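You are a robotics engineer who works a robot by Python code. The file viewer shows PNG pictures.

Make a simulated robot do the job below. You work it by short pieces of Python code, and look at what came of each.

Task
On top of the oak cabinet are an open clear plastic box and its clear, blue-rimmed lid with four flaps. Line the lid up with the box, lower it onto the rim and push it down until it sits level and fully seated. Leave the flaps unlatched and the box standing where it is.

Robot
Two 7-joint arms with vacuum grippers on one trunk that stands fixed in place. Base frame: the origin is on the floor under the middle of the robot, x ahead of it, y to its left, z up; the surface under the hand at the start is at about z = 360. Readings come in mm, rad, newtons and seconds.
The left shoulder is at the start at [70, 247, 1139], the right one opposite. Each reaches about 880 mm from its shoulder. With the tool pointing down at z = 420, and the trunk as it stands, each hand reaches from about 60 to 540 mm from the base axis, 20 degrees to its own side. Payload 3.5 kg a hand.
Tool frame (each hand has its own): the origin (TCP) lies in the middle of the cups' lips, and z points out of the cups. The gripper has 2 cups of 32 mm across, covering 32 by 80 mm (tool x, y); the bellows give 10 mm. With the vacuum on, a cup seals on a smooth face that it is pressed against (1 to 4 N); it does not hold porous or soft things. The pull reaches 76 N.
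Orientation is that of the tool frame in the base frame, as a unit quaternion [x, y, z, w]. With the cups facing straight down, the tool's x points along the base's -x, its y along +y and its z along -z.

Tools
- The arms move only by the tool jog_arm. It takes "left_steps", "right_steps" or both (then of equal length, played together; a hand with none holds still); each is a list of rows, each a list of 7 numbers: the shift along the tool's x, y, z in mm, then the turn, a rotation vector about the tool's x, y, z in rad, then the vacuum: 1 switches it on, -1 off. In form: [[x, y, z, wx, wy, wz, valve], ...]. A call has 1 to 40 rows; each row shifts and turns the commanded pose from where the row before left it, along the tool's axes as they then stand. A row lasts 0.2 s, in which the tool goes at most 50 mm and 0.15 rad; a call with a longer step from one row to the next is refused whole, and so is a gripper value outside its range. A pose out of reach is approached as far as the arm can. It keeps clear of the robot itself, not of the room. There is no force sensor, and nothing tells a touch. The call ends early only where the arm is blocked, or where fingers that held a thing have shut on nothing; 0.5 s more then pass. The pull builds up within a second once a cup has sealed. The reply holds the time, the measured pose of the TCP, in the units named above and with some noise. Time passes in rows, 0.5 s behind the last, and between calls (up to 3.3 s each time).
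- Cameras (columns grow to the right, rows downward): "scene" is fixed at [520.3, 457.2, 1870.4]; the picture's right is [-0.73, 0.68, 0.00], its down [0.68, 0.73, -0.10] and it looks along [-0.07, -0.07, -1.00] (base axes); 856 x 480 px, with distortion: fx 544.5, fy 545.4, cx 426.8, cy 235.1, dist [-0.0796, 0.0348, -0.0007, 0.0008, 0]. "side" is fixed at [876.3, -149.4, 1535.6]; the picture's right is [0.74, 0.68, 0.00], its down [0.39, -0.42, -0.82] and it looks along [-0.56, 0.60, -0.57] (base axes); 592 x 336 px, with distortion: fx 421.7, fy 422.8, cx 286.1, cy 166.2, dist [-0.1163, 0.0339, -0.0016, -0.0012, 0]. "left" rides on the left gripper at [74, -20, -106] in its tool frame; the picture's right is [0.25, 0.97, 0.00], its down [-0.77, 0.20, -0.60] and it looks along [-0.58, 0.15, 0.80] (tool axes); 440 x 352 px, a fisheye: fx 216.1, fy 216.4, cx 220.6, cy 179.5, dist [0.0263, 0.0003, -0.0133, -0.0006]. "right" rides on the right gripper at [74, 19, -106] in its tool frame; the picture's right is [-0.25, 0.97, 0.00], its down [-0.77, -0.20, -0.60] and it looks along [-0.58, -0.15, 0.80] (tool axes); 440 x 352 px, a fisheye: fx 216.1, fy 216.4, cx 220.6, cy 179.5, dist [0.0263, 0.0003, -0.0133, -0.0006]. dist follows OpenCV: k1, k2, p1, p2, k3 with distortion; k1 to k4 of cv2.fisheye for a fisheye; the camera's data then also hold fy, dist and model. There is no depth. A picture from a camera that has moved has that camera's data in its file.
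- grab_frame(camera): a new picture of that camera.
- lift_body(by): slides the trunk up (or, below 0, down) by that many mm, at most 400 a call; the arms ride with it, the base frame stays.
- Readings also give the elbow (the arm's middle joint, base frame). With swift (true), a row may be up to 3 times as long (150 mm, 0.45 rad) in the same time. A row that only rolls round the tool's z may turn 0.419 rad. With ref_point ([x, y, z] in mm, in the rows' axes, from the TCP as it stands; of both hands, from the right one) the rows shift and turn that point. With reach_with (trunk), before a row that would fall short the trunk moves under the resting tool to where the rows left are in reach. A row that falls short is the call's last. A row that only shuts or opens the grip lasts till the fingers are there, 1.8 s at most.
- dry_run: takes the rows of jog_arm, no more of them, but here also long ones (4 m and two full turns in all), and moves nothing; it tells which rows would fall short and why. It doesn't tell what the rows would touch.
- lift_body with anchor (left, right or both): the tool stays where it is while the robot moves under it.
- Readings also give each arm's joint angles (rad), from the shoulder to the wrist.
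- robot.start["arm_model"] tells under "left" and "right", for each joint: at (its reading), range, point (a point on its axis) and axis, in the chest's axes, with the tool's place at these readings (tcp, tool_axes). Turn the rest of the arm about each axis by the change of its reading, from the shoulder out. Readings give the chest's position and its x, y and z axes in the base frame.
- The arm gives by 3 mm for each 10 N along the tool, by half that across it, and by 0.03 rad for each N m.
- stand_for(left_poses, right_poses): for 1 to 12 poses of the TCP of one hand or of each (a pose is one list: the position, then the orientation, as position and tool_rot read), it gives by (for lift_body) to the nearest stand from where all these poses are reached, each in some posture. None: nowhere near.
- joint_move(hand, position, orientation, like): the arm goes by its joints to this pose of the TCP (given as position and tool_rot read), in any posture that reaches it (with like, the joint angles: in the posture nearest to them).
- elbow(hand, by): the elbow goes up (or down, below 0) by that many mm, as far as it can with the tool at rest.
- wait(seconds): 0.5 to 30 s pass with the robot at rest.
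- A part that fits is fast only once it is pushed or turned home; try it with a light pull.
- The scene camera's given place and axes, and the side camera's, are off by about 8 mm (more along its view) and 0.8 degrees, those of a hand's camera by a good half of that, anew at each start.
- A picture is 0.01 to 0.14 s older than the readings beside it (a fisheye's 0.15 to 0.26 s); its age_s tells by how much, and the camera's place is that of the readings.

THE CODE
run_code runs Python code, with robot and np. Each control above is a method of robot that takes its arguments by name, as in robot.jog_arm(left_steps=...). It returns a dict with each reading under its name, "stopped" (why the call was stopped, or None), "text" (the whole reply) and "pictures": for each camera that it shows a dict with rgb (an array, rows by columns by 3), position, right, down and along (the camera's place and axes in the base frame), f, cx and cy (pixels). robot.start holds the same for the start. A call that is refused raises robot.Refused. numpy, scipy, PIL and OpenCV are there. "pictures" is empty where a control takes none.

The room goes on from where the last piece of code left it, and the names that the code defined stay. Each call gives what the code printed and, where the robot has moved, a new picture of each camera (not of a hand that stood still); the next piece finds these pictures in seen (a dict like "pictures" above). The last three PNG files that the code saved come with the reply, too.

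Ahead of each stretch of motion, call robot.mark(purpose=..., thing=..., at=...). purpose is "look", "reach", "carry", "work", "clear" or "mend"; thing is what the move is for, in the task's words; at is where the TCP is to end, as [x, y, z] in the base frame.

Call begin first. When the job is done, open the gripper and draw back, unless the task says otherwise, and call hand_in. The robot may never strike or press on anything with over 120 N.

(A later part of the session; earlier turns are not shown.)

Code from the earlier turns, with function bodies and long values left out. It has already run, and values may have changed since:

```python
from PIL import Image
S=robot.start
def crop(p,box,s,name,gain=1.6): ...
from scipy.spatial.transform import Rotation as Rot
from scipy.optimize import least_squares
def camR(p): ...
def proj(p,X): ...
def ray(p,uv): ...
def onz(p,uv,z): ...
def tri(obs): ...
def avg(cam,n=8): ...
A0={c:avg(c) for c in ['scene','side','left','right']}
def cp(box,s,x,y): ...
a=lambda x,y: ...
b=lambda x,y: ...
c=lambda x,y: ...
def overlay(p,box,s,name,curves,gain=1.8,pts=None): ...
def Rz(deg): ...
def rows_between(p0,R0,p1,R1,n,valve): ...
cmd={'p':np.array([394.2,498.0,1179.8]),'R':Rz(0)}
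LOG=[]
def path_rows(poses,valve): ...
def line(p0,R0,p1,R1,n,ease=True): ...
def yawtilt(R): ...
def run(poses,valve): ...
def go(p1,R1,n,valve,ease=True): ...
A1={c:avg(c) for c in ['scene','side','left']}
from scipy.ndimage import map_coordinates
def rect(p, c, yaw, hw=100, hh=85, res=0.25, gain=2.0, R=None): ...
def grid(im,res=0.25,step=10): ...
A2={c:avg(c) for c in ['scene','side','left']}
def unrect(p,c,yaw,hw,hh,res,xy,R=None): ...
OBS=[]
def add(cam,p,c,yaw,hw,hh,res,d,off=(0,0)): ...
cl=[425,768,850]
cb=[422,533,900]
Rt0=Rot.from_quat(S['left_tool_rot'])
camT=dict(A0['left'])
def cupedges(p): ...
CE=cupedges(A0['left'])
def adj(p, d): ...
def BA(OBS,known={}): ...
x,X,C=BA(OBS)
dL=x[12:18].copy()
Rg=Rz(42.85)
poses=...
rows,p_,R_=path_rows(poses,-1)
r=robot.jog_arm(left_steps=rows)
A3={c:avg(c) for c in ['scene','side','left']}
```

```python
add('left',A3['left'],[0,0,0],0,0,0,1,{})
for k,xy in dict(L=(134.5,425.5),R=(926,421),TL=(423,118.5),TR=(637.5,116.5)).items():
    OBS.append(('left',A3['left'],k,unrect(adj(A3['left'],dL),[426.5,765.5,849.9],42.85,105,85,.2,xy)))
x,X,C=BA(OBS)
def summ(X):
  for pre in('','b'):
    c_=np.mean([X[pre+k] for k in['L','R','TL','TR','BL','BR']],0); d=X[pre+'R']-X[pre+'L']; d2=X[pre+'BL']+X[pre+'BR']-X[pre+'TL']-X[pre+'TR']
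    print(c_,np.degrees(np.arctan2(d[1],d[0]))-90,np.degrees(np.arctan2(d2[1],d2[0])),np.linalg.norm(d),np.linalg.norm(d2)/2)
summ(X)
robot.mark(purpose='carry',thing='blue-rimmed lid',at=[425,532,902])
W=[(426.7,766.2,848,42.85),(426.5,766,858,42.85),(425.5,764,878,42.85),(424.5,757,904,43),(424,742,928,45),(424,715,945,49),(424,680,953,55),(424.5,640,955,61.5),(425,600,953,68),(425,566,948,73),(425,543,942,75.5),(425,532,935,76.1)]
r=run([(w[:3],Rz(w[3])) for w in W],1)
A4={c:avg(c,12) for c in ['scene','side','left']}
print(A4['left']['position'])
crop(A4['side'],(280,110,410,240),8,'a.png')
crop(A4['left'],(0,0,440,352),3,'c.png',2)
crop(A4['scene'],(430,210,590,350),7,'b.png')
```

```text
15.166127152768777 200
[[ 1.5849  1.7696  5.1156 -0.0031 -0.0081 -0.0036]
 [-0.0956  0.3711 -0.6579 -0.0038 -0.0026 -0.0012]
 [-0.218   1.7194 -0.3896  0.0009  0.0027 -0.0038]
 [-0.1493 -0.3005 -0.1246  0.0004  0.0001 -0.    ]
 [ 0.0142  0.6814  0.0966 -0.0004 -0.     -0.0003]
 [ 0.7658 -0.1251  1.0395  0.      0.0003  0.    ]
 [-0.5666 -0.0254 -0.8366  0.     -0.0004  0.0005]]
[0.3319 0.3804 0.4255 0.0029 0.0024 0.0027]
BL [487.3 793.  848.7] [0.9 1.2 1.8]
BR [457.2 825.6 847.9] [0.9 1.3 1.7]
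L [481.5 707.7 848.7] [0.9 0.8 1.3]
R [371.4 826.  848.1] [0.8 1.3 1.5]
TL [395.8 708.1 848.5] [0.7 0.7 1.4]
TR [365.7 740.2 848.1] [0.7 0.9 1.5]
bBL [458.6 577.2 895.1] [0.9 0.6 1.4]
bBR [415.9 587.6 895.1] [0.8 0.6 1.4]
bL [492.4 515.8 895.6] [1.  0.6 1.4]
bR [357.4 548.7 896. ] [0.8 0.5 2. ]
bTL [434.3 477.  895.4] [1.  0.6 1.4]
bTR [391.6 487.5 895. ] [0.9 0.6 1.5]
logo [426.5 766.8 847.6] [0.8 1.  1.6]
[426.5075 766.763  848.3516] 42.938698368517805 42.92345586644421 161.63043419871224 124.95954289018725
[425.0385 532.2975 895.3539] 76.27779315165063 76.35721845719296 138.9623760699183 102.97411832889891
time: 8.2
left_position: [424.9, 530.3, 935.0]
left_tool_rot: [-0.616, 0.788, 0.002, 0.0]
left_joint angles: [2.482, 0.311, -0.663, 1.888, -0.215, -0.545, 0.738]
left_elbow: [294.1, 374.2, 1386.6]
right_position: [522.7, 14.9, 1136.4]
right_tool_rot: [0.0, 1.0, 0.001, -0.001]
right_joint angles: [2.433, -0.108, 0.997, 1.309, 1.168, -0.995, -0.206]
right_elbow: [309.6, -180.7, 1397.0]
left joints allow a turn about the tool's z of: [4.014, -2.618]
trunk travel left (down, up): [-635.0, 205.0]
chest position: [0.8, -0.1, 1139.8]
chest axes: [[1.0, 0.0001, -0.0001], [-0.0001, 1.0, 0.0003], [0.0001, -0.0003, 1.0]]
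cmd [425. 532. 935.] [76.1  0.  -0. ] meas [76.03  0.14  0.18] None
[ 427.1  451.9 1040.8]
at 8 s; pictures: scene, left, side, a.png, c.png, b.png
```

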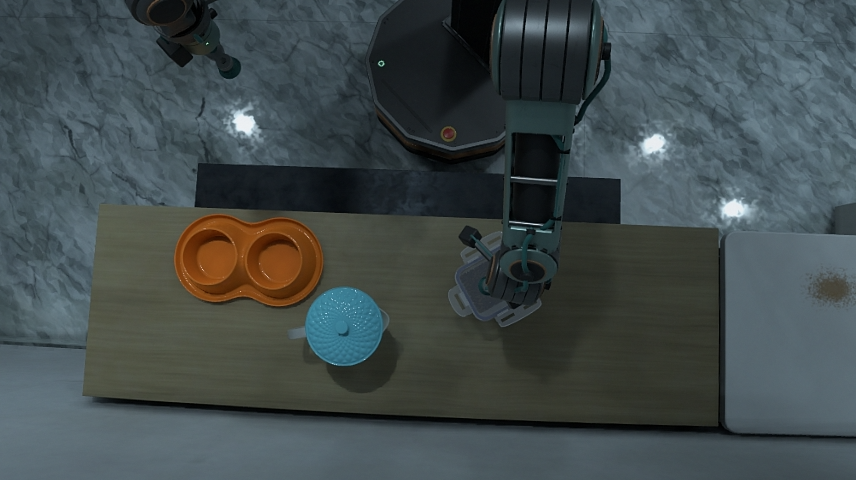

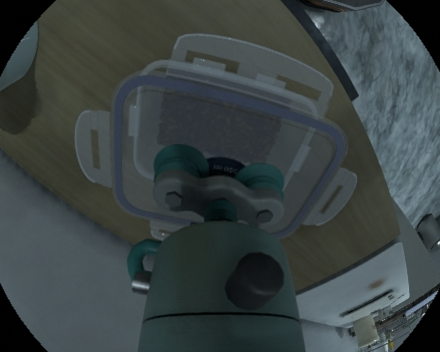

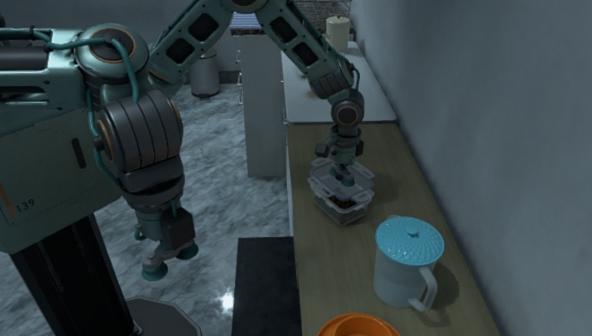

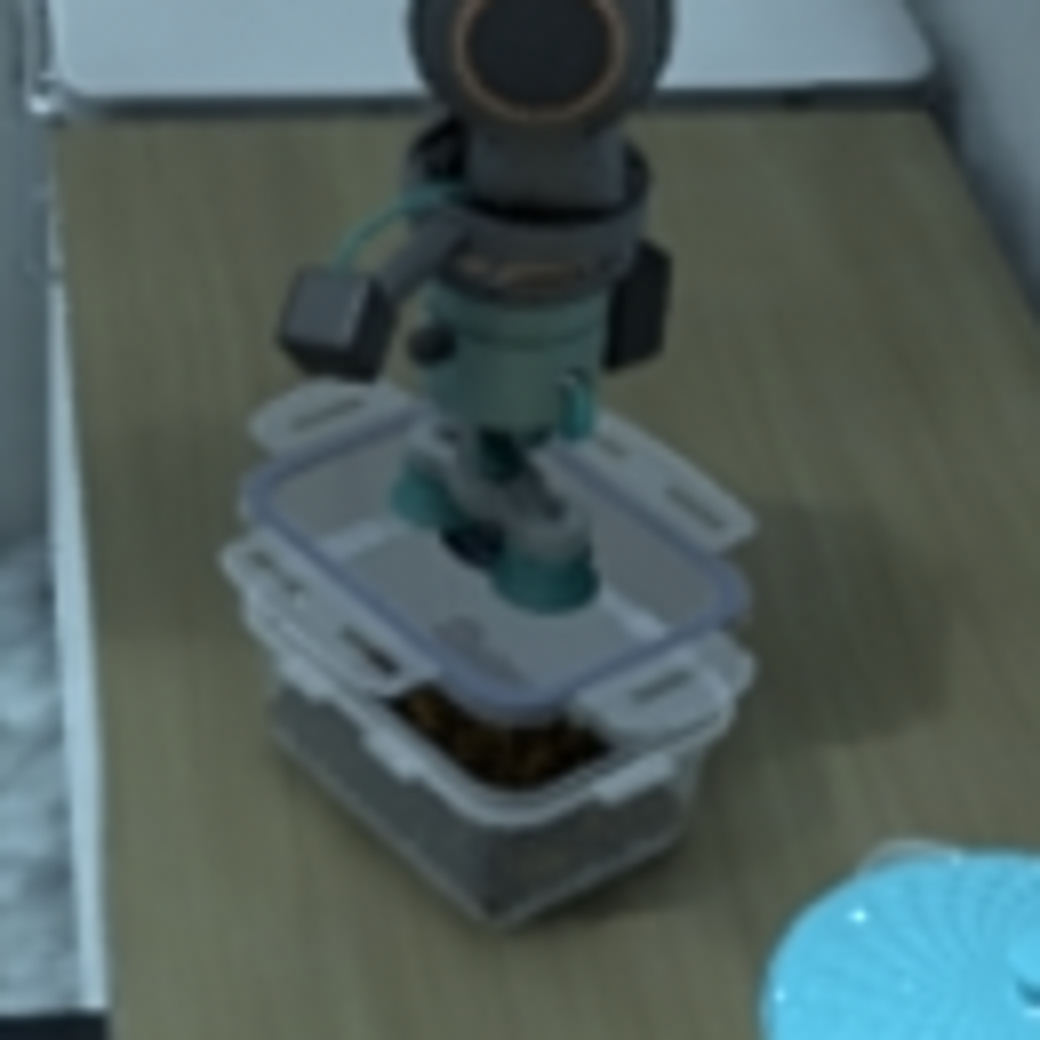

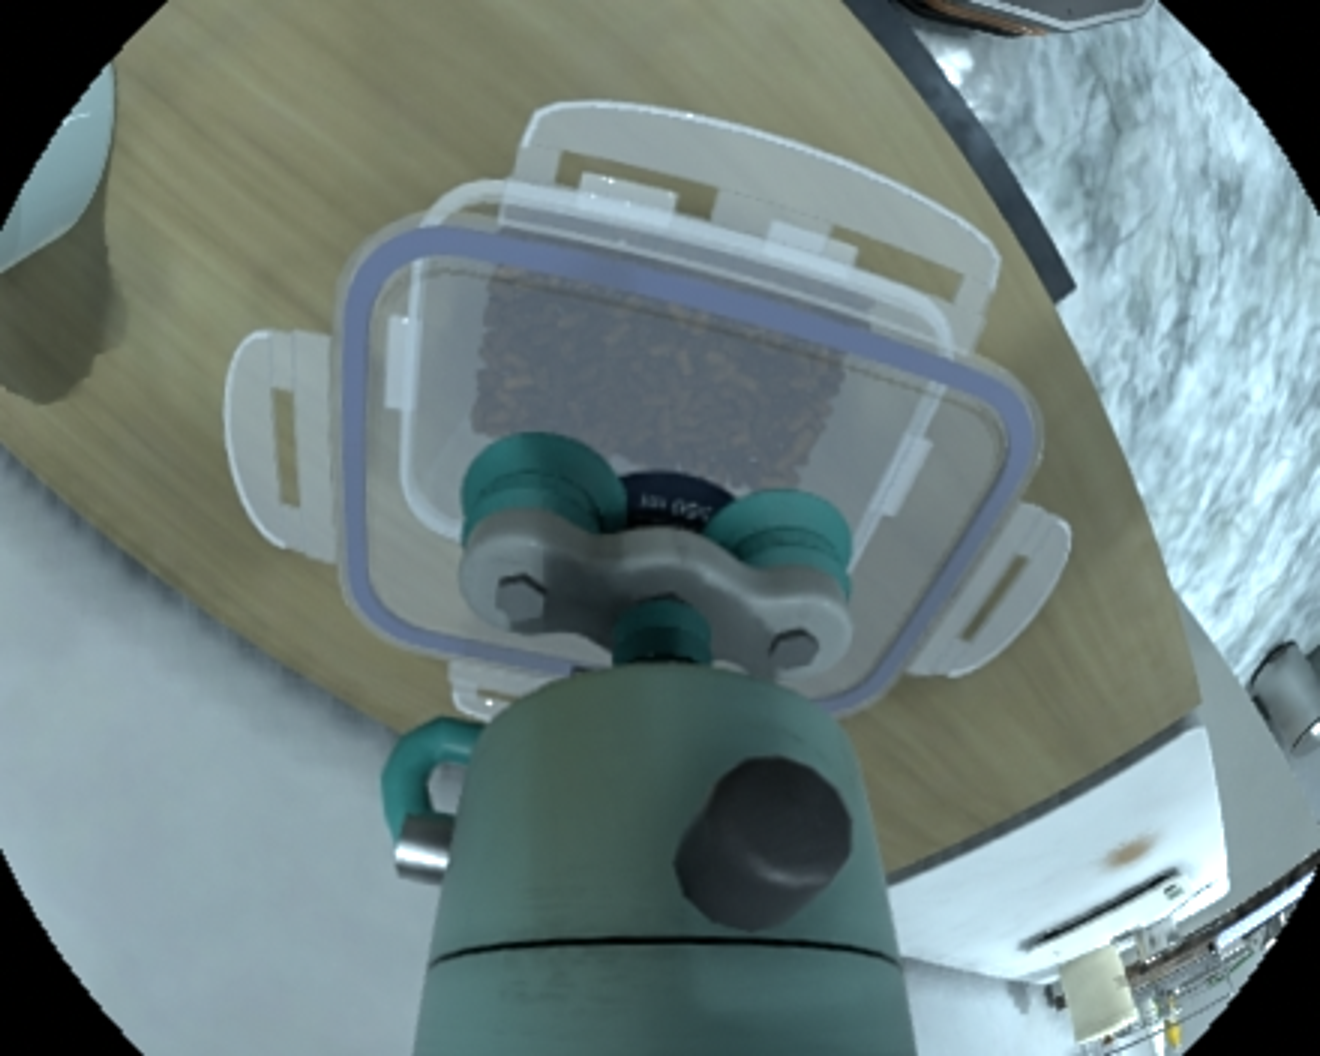

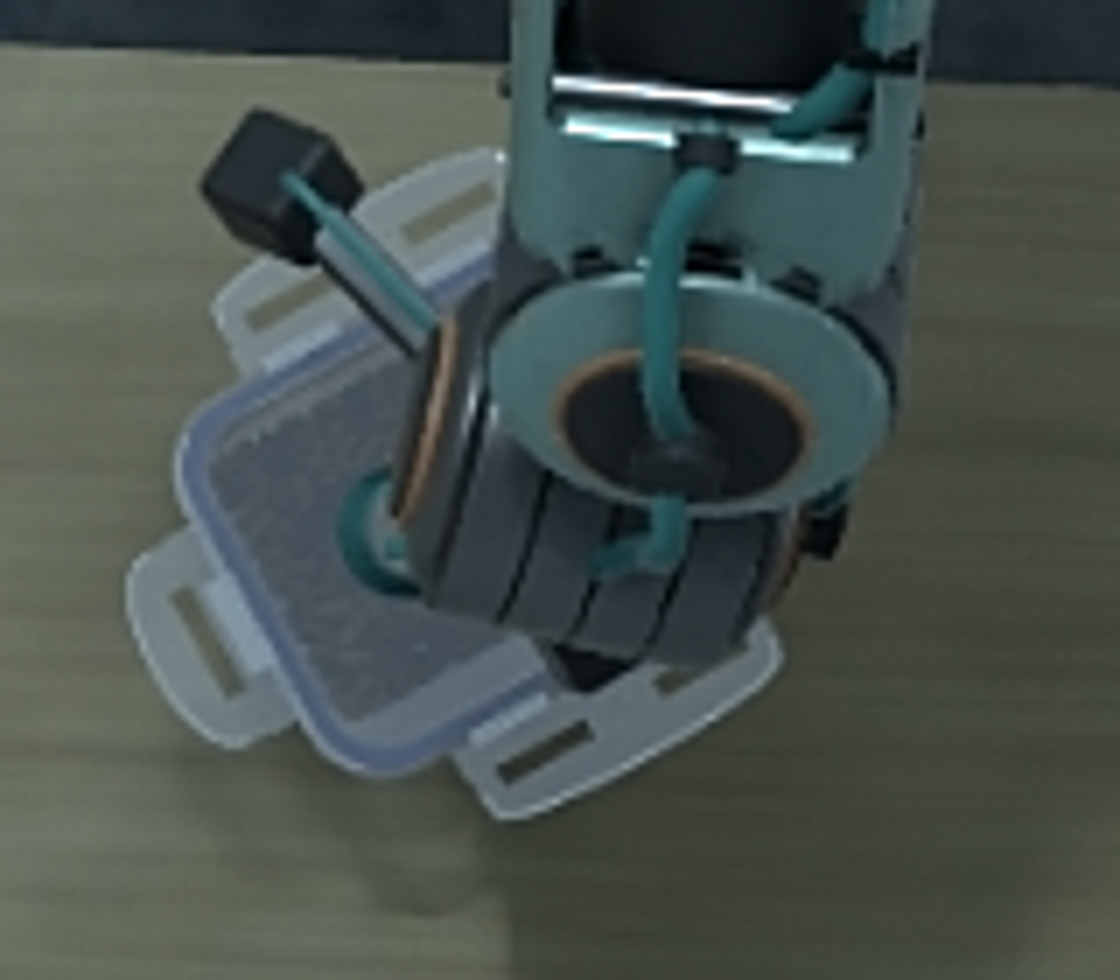

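```python
dL=x[12:18].copy(); dSc=x[:6].copy(); dSi=x[6:12].copy()
pl=adj(A4['left'],dL); ps=adj(A4['scene'],dSc)
cB=[425,532.3,895.4]; cLd=[425,532.3,938.5]
def stretch(im,lo=70,hi=200): return np.clip((im.astype(float)-lo)/(hi-lo)*255,0,255).astype(np.uint8)
Image.fromarray(grid(stretch(rect(pl,cB,76.3,90,70,res=.125)),.125)).save('a.png')
Image.fromarray(grid(stretch(rect(pl,cLd,76.3,90,70,res=.125)),.125)).save('b.png')
ims=[grid(rect(adj(A1['scene'],dSc),cB,76.3,100,80,res=.25)),grid(rect(ps,cLd,76.3,100,80,res=.25)),grid(rect(adj(A1['side'],dSi),cB,76.3,100,80,res=.25)),grid(rect(adj(A4['side'],dSi),cLd,76.3,100,80,res=.25))]
Image.fromarray(np.vstack([np.hstack(ims[:2]),np.hstack(ims[2:])])).save('c.png')
```

```text
at 8 s; pictures: a.png, b.png, c.png
```

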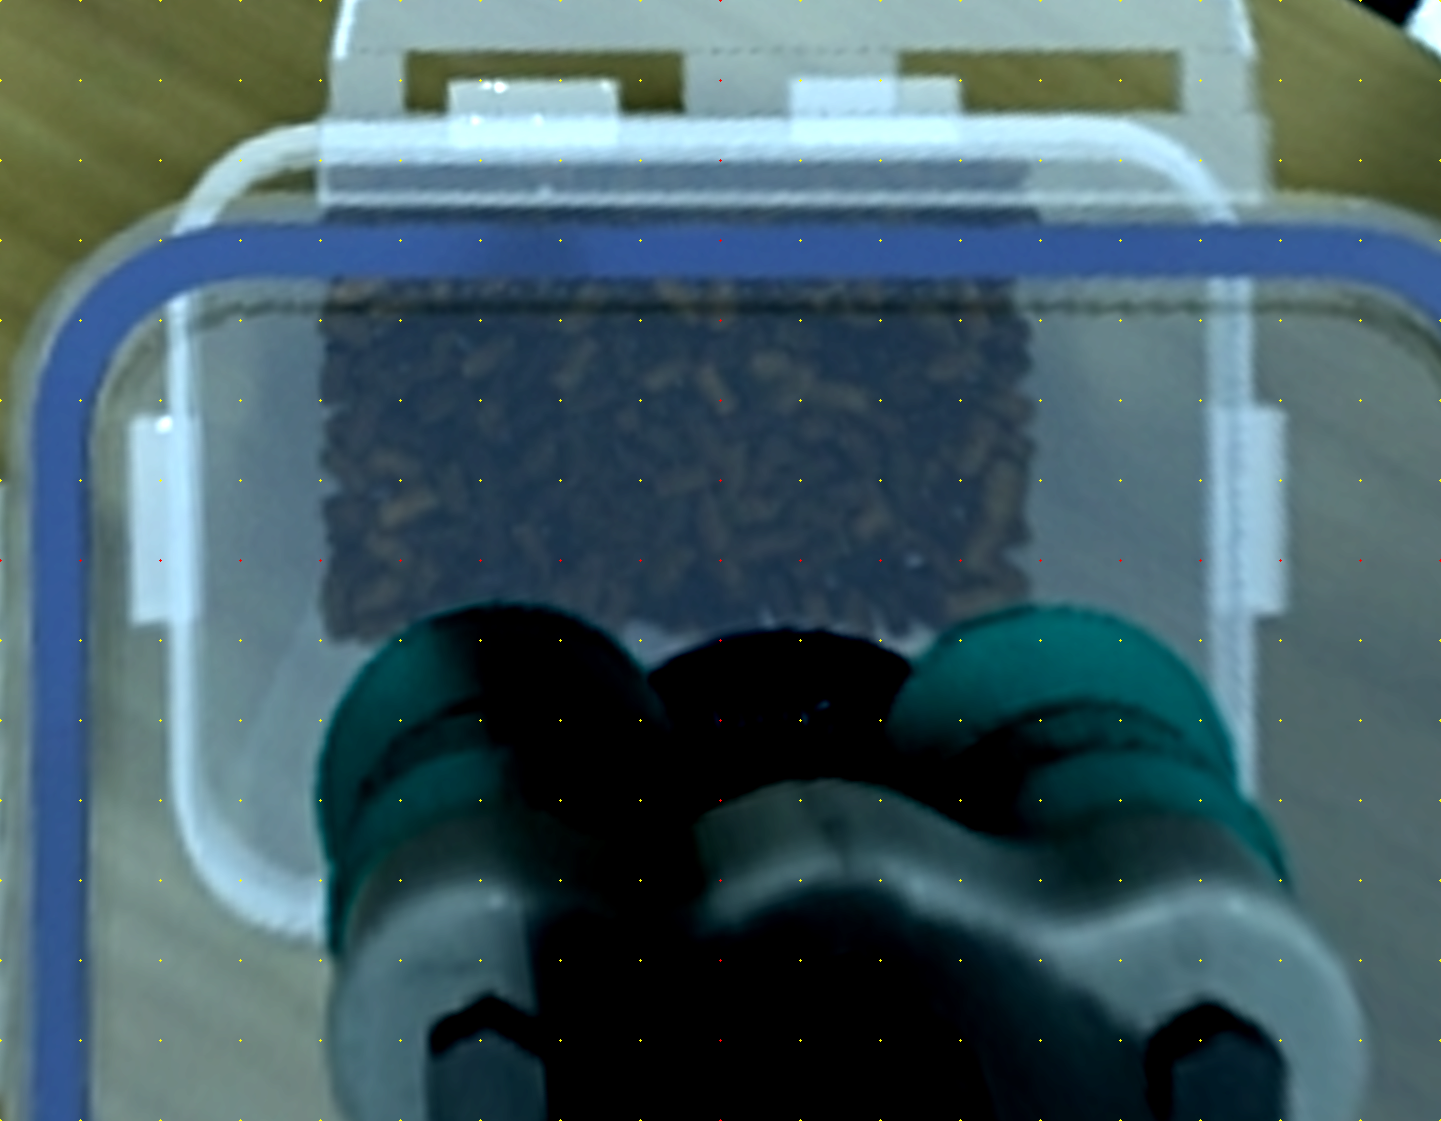

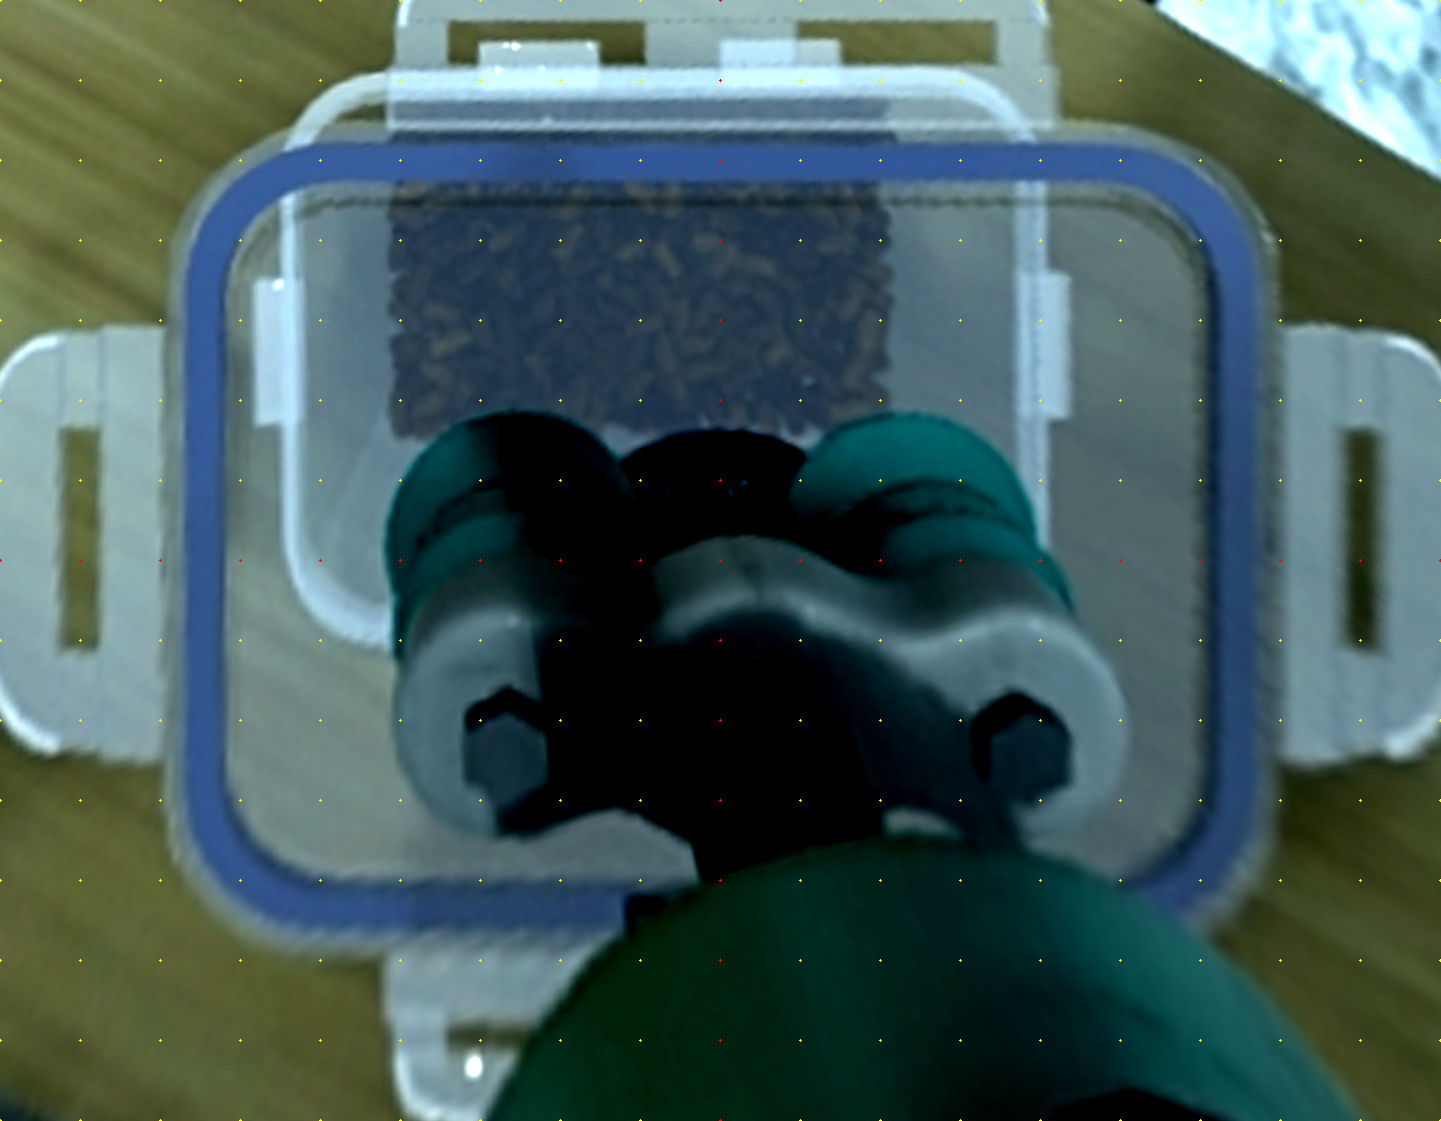

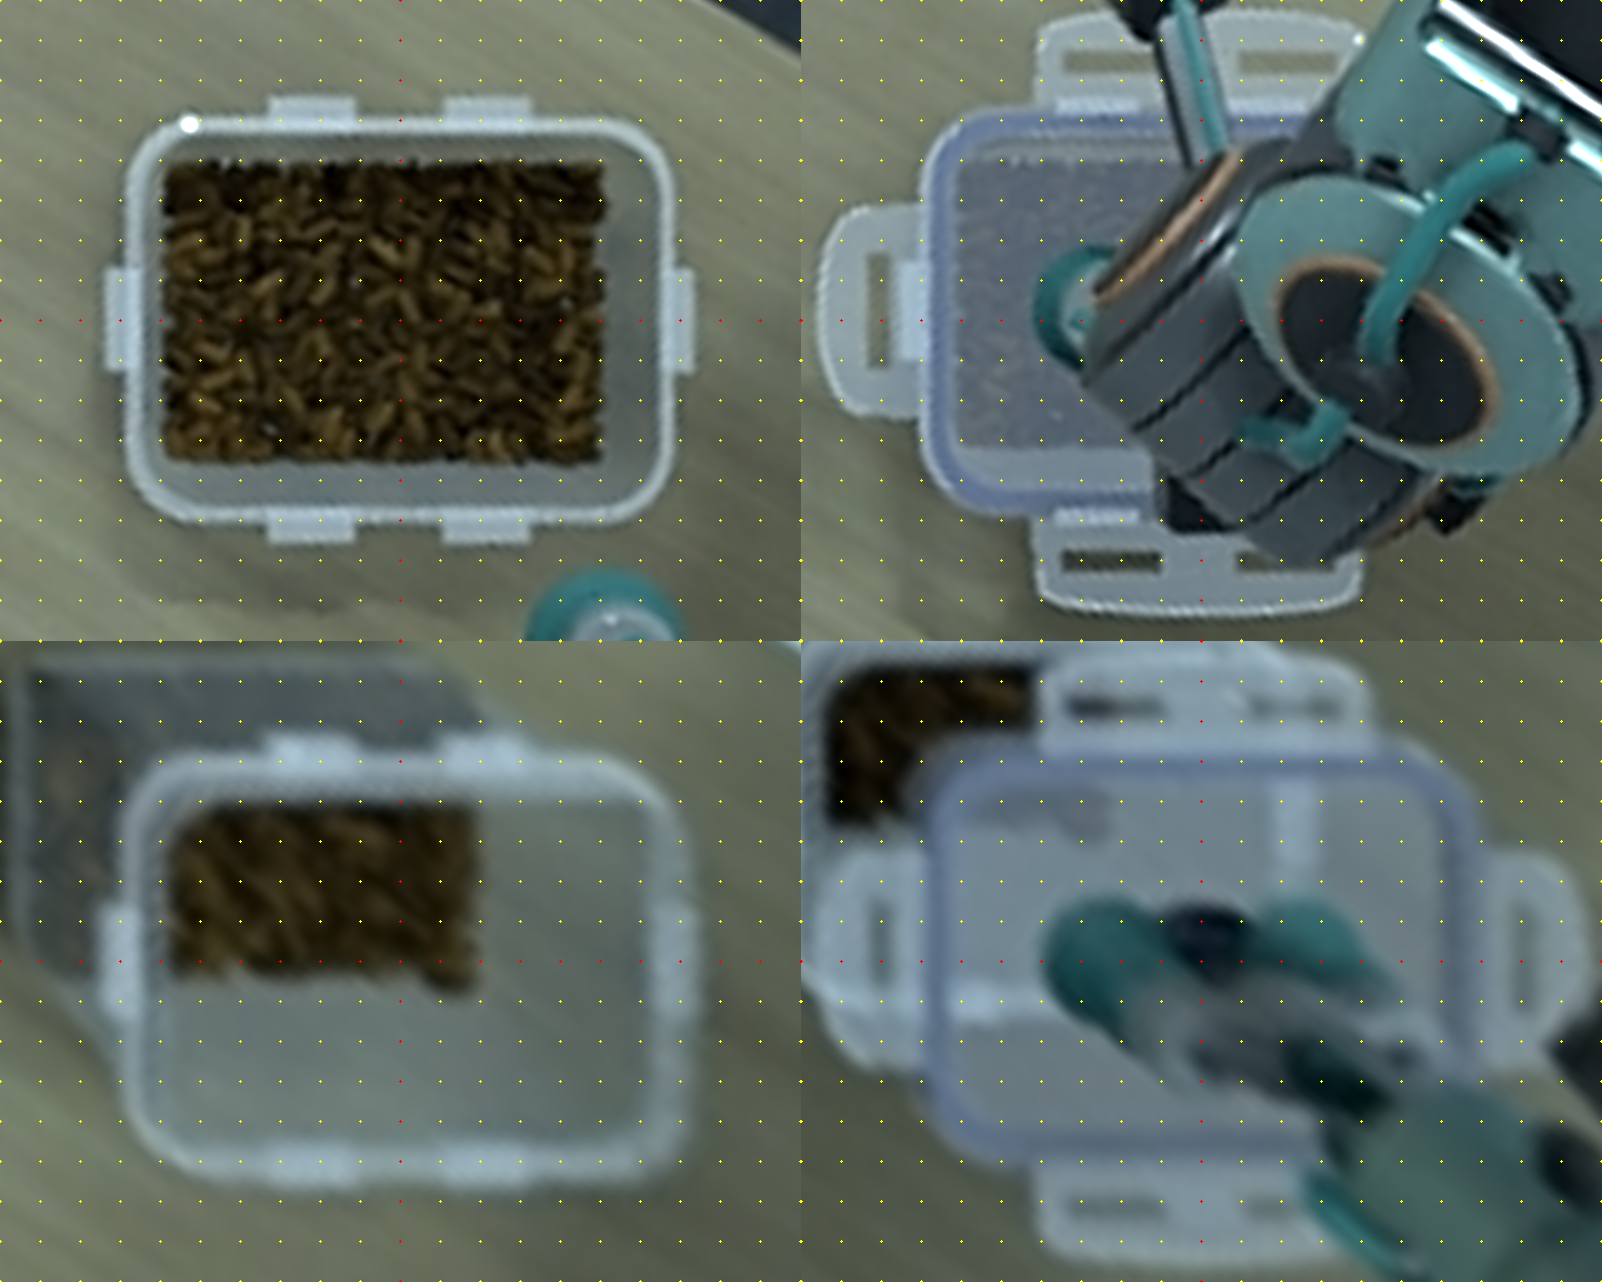

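```python
f=robot.grab_frame(camera='left'); q=f['pictures']['left']; print(q['position'],q['age_s'],A4['left']['age_s'])
A5={c:avg(c,12) for c in ['scene','side','left']}
print(A5['left']['position'], np.abs(A5['left']['rgb']-A4['left']['rgb']).mean())
pl=adj(A5['left'],dL)
Image.fromarray(grid(stretch(rect(pl,cB,76.3,90,70,res=.125)),.125)).save('a.png')
```

```text
[ 427.1  451.9 1040.8] 0.24 0.24
[ 427.1  451.9 1040.8] 1.7098346748737374
at 8 s; pictures: a.png
```

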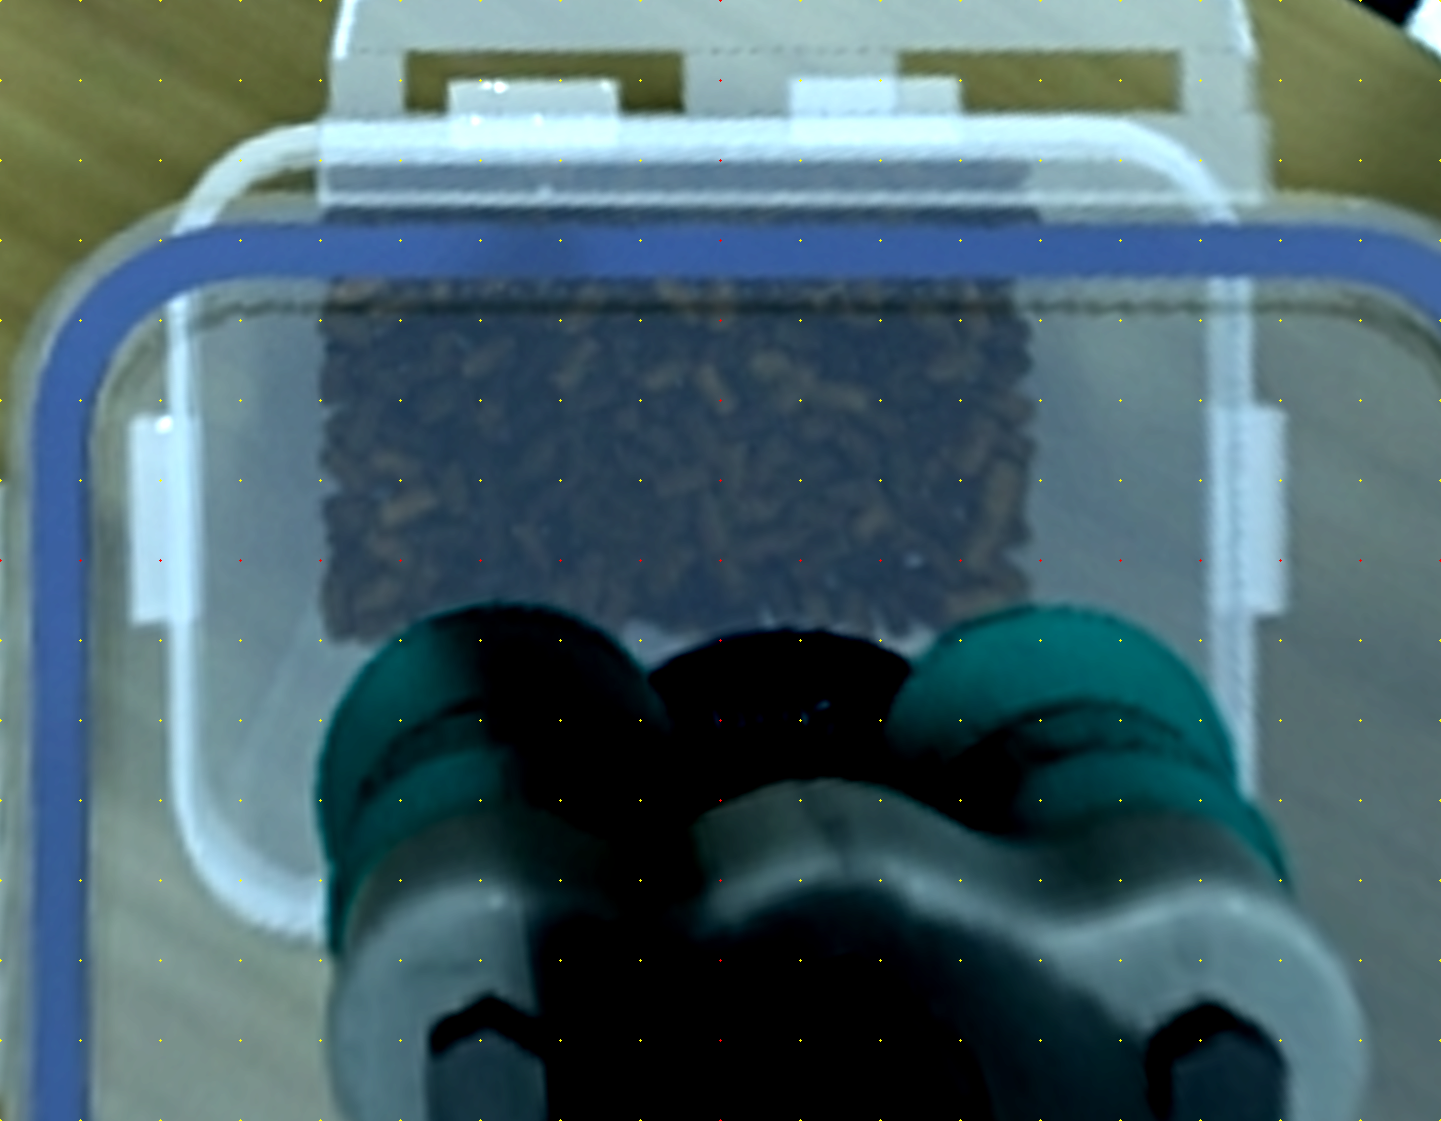

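```python
r=robot.wait(seconds=0.5); print(r['left_position'],yawtilt(Rot.from_quat(r['left_tool_rot'])),r['time'])
A5={c:avg(c,12) for c in ['scene','side','left']}
print(A5['left']['position'])
pl=adj(A5['left'],dL); ps=adj(A5['scene'],dSc)
Image.fromarray(grid(stretch(rect(pl,cB,76.3,90,70,res=.125)),.125)).save('a.png')
Image.fromarray(grid(stretch(rect(pl,cLd,76.3,90,70,res=.125)),.125)).save('b.png')
Image.fromarray(grid(rect(ps,cLd,76.3,100,80,res=.125),.125)).save('c.png')
```

```text
[424.8, 530.8, 935.1] [76.03  0.23  0.11] 8.7
[ 426.9  452.4 1040.9]
at 9 s; pictures: scene, side, a.png, b.png, c.png
```

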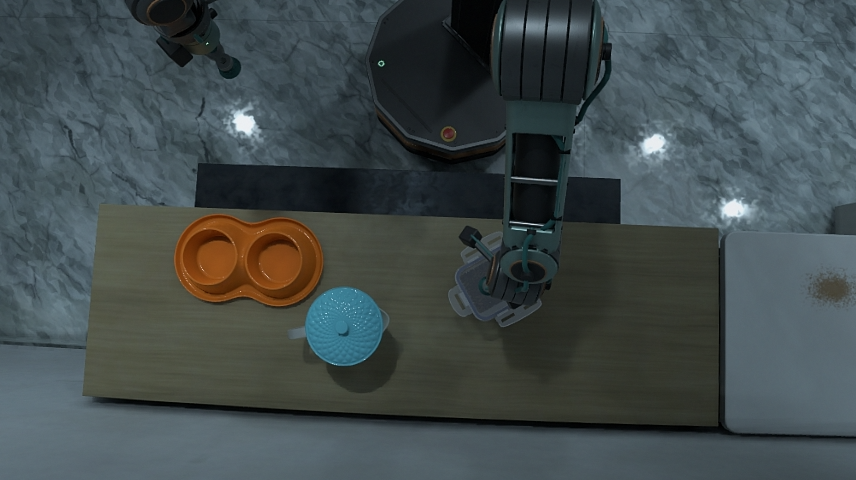

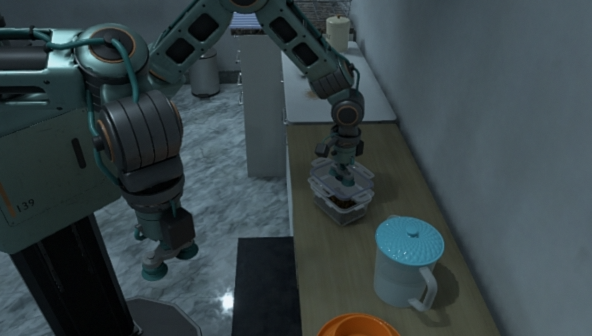

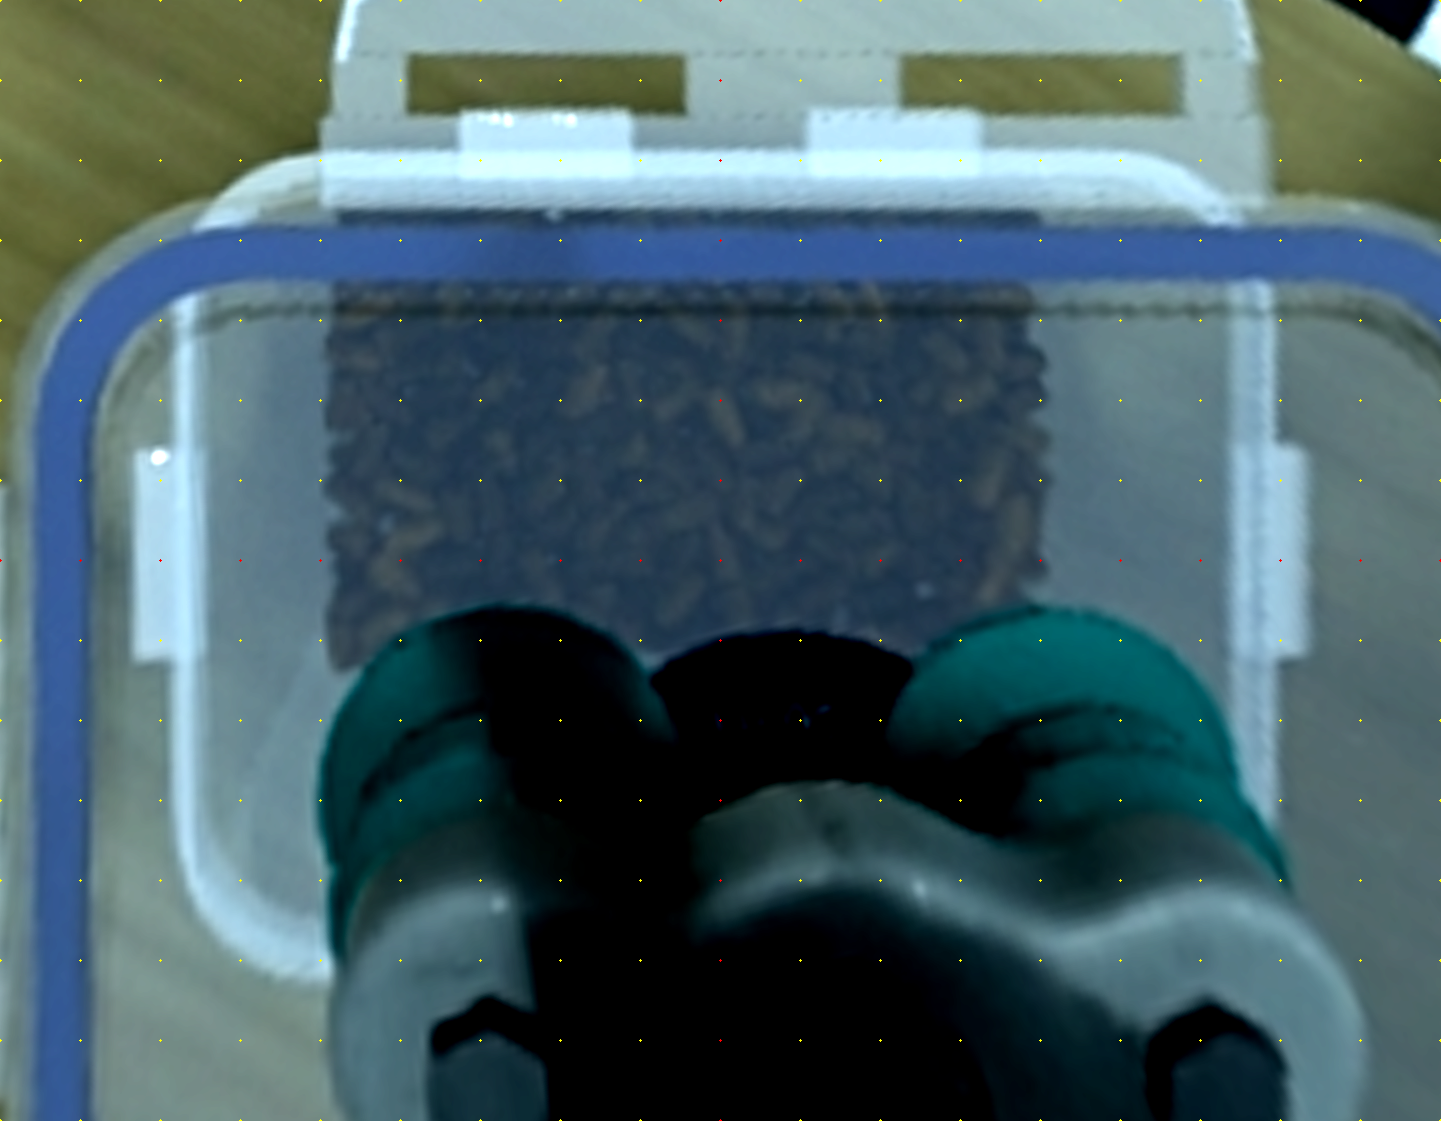

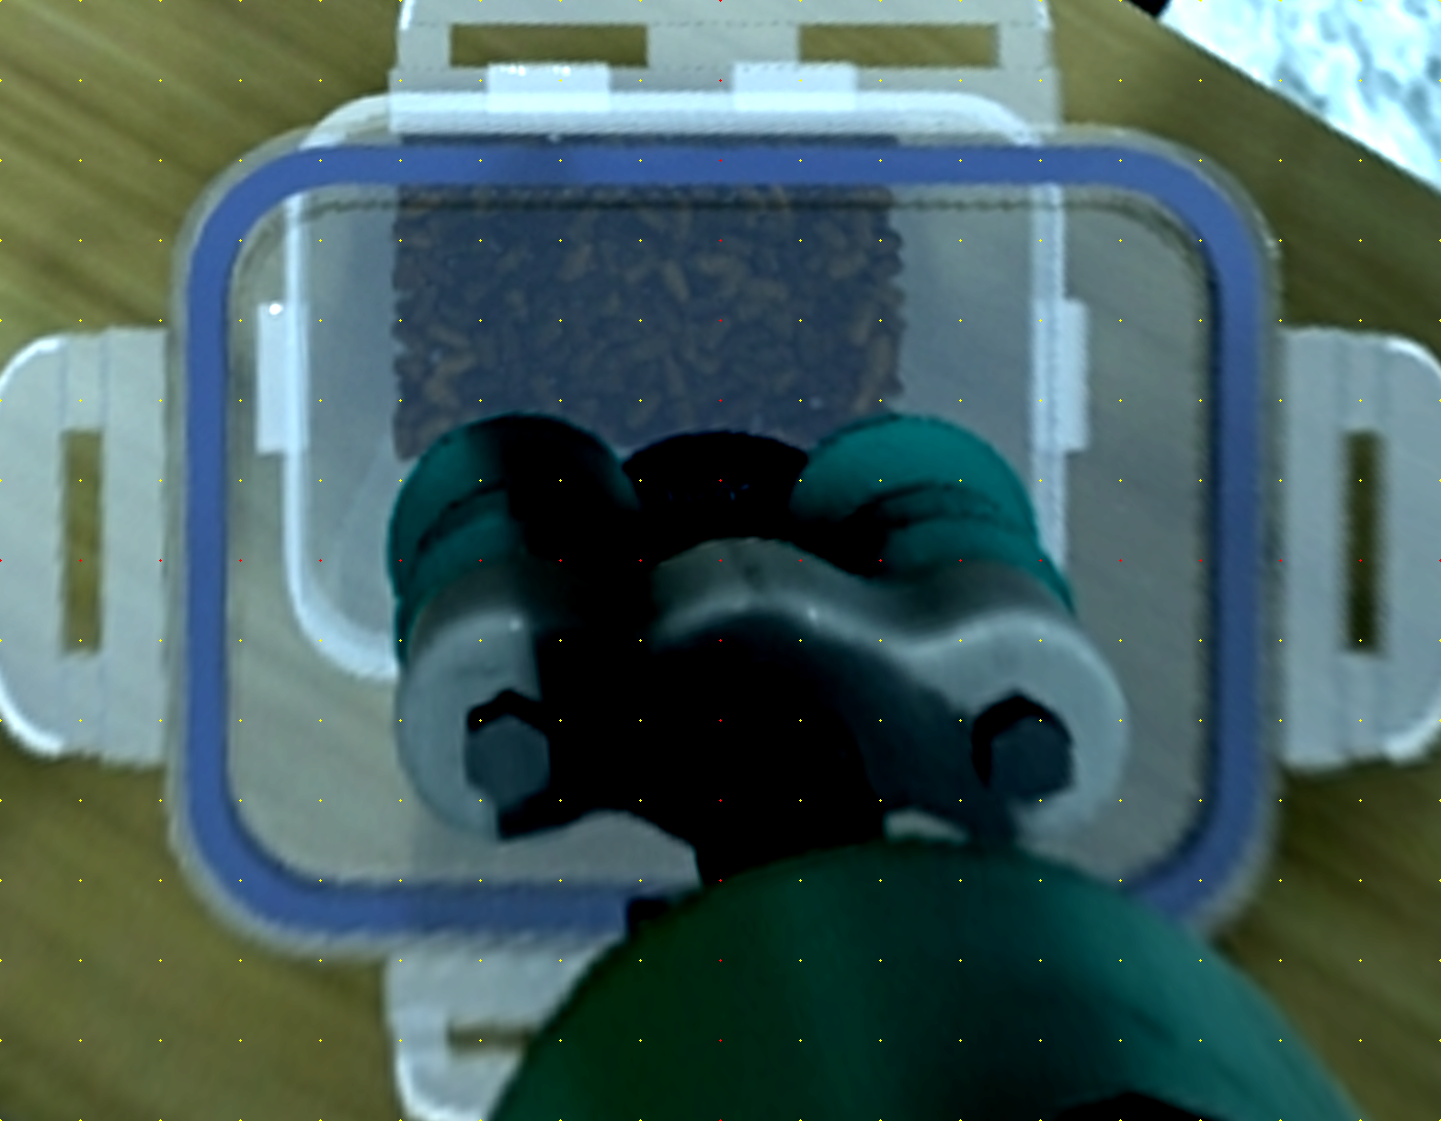

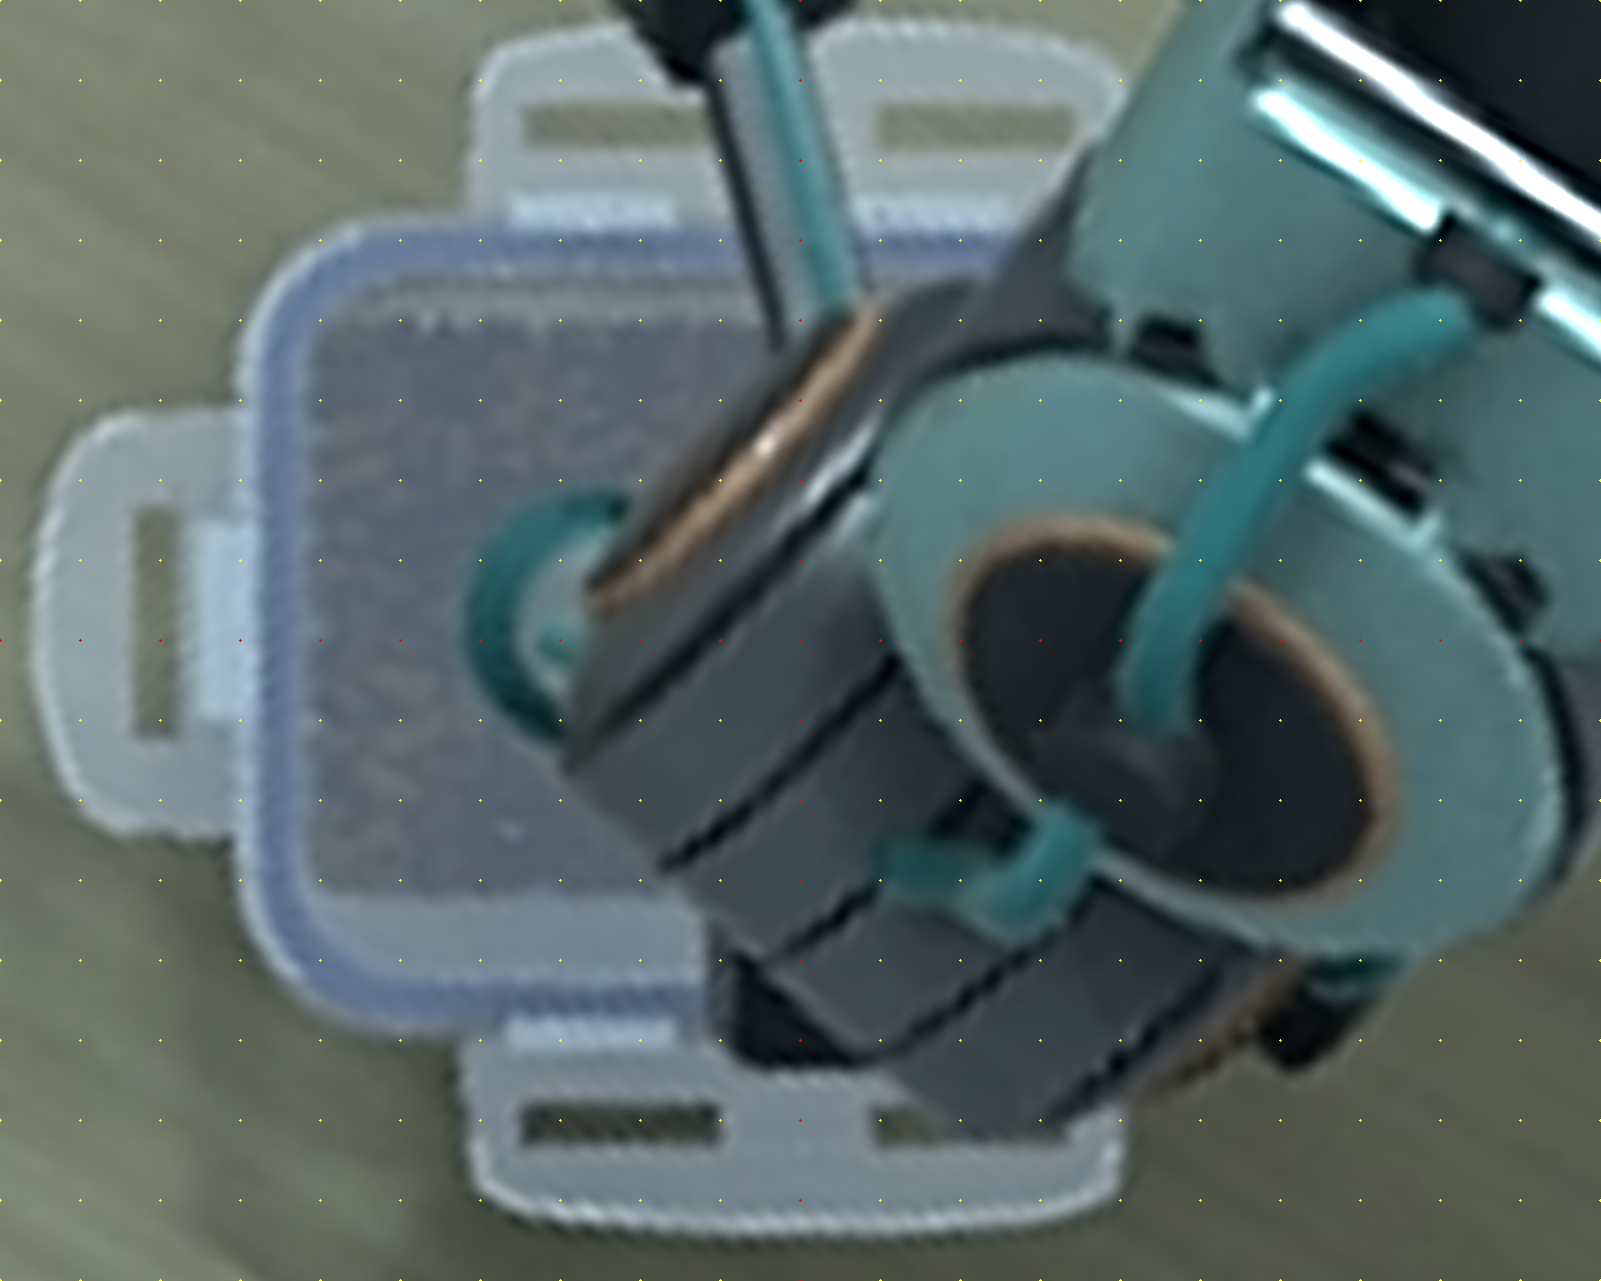

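```python
robot.mark(purpose='carry',thing='blue-rimmed lid',at=[425.3,533.3,900])
Rb=Rz(76.3); pb=lambda z:[425.3,533.3,z]
r=run([([425.2,532.8,928],Rz(76.2)),(pb(919),Rb),(pb(913),Rb),(pb(910.5),Rb),(pb(910),Rb)],1)
A6={c:avg(c,12) for c in ['scene','side','left']}
print(A6['left']['position'])
pl=adj(A6['left'],dL); ps=adj(A6['scene'],dSc)
cLd=[425,532.3,912.7]
Image.fromarray(grid(stretch(rect(pl,cB,76.3,90,70,res=.125)),.125)).save('a.png')
Image.fromarray(grid(stretch(rect(pl,cLd,76.3,90,70,res=.125)),.125)).save('b.png')
i1=grid(rect(ps,cLd,76.3,100,80,res=.2),.2)
crop(A6['side'],(295,140,395,240),8,'t.png'); i2=np.array(Image.open('t.png'))
import os; os.remove('t.png')
Image.fromarray(np.hstack([i1[:800],i2])).save('c.png')
```

```text
time: 9.9
left_position: [425.3, 533.8, 910.3]
left_tool_rot: [-0.616, 0.788, 0.001, -0.001]
left_joint angles: [2.429, 0.342, -0.644, 1.876, -0.213, -0.496, 0.735]
left_elbow: [304.8, 385.3, 1374.7]
right_position: [522.6, 15.0, 1136.4]
right_tool_rot: [0.001, 1.0, 0.001, -0.001]
right_joint angles: [2.433, -0.108, 0.997, 1.309, 1.168, -0.993, -0.204]
right_elbow: [309.6, -180.7, 1397.0]
left joints allow a turn about the tool's z of: [4.014, -2.618]
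trunk travel left (down, up): [-635.0, 205.0]
chest position: [0.7, 0.0, 1139.8]
chest axes: [[1.0, 0.0, 0.0], [0.0, 1.0, 0.0002], [0.0, -0.0002, 1.0]]
cmd [425.3 533.3 910. ] [76.3  0.  -0. ] meas [76.03  0.16  0.02] None
[ 426.1  455.7 1016.7]
at 10 s; pictures: scene, left, side, a.png, b.png, c.png
```

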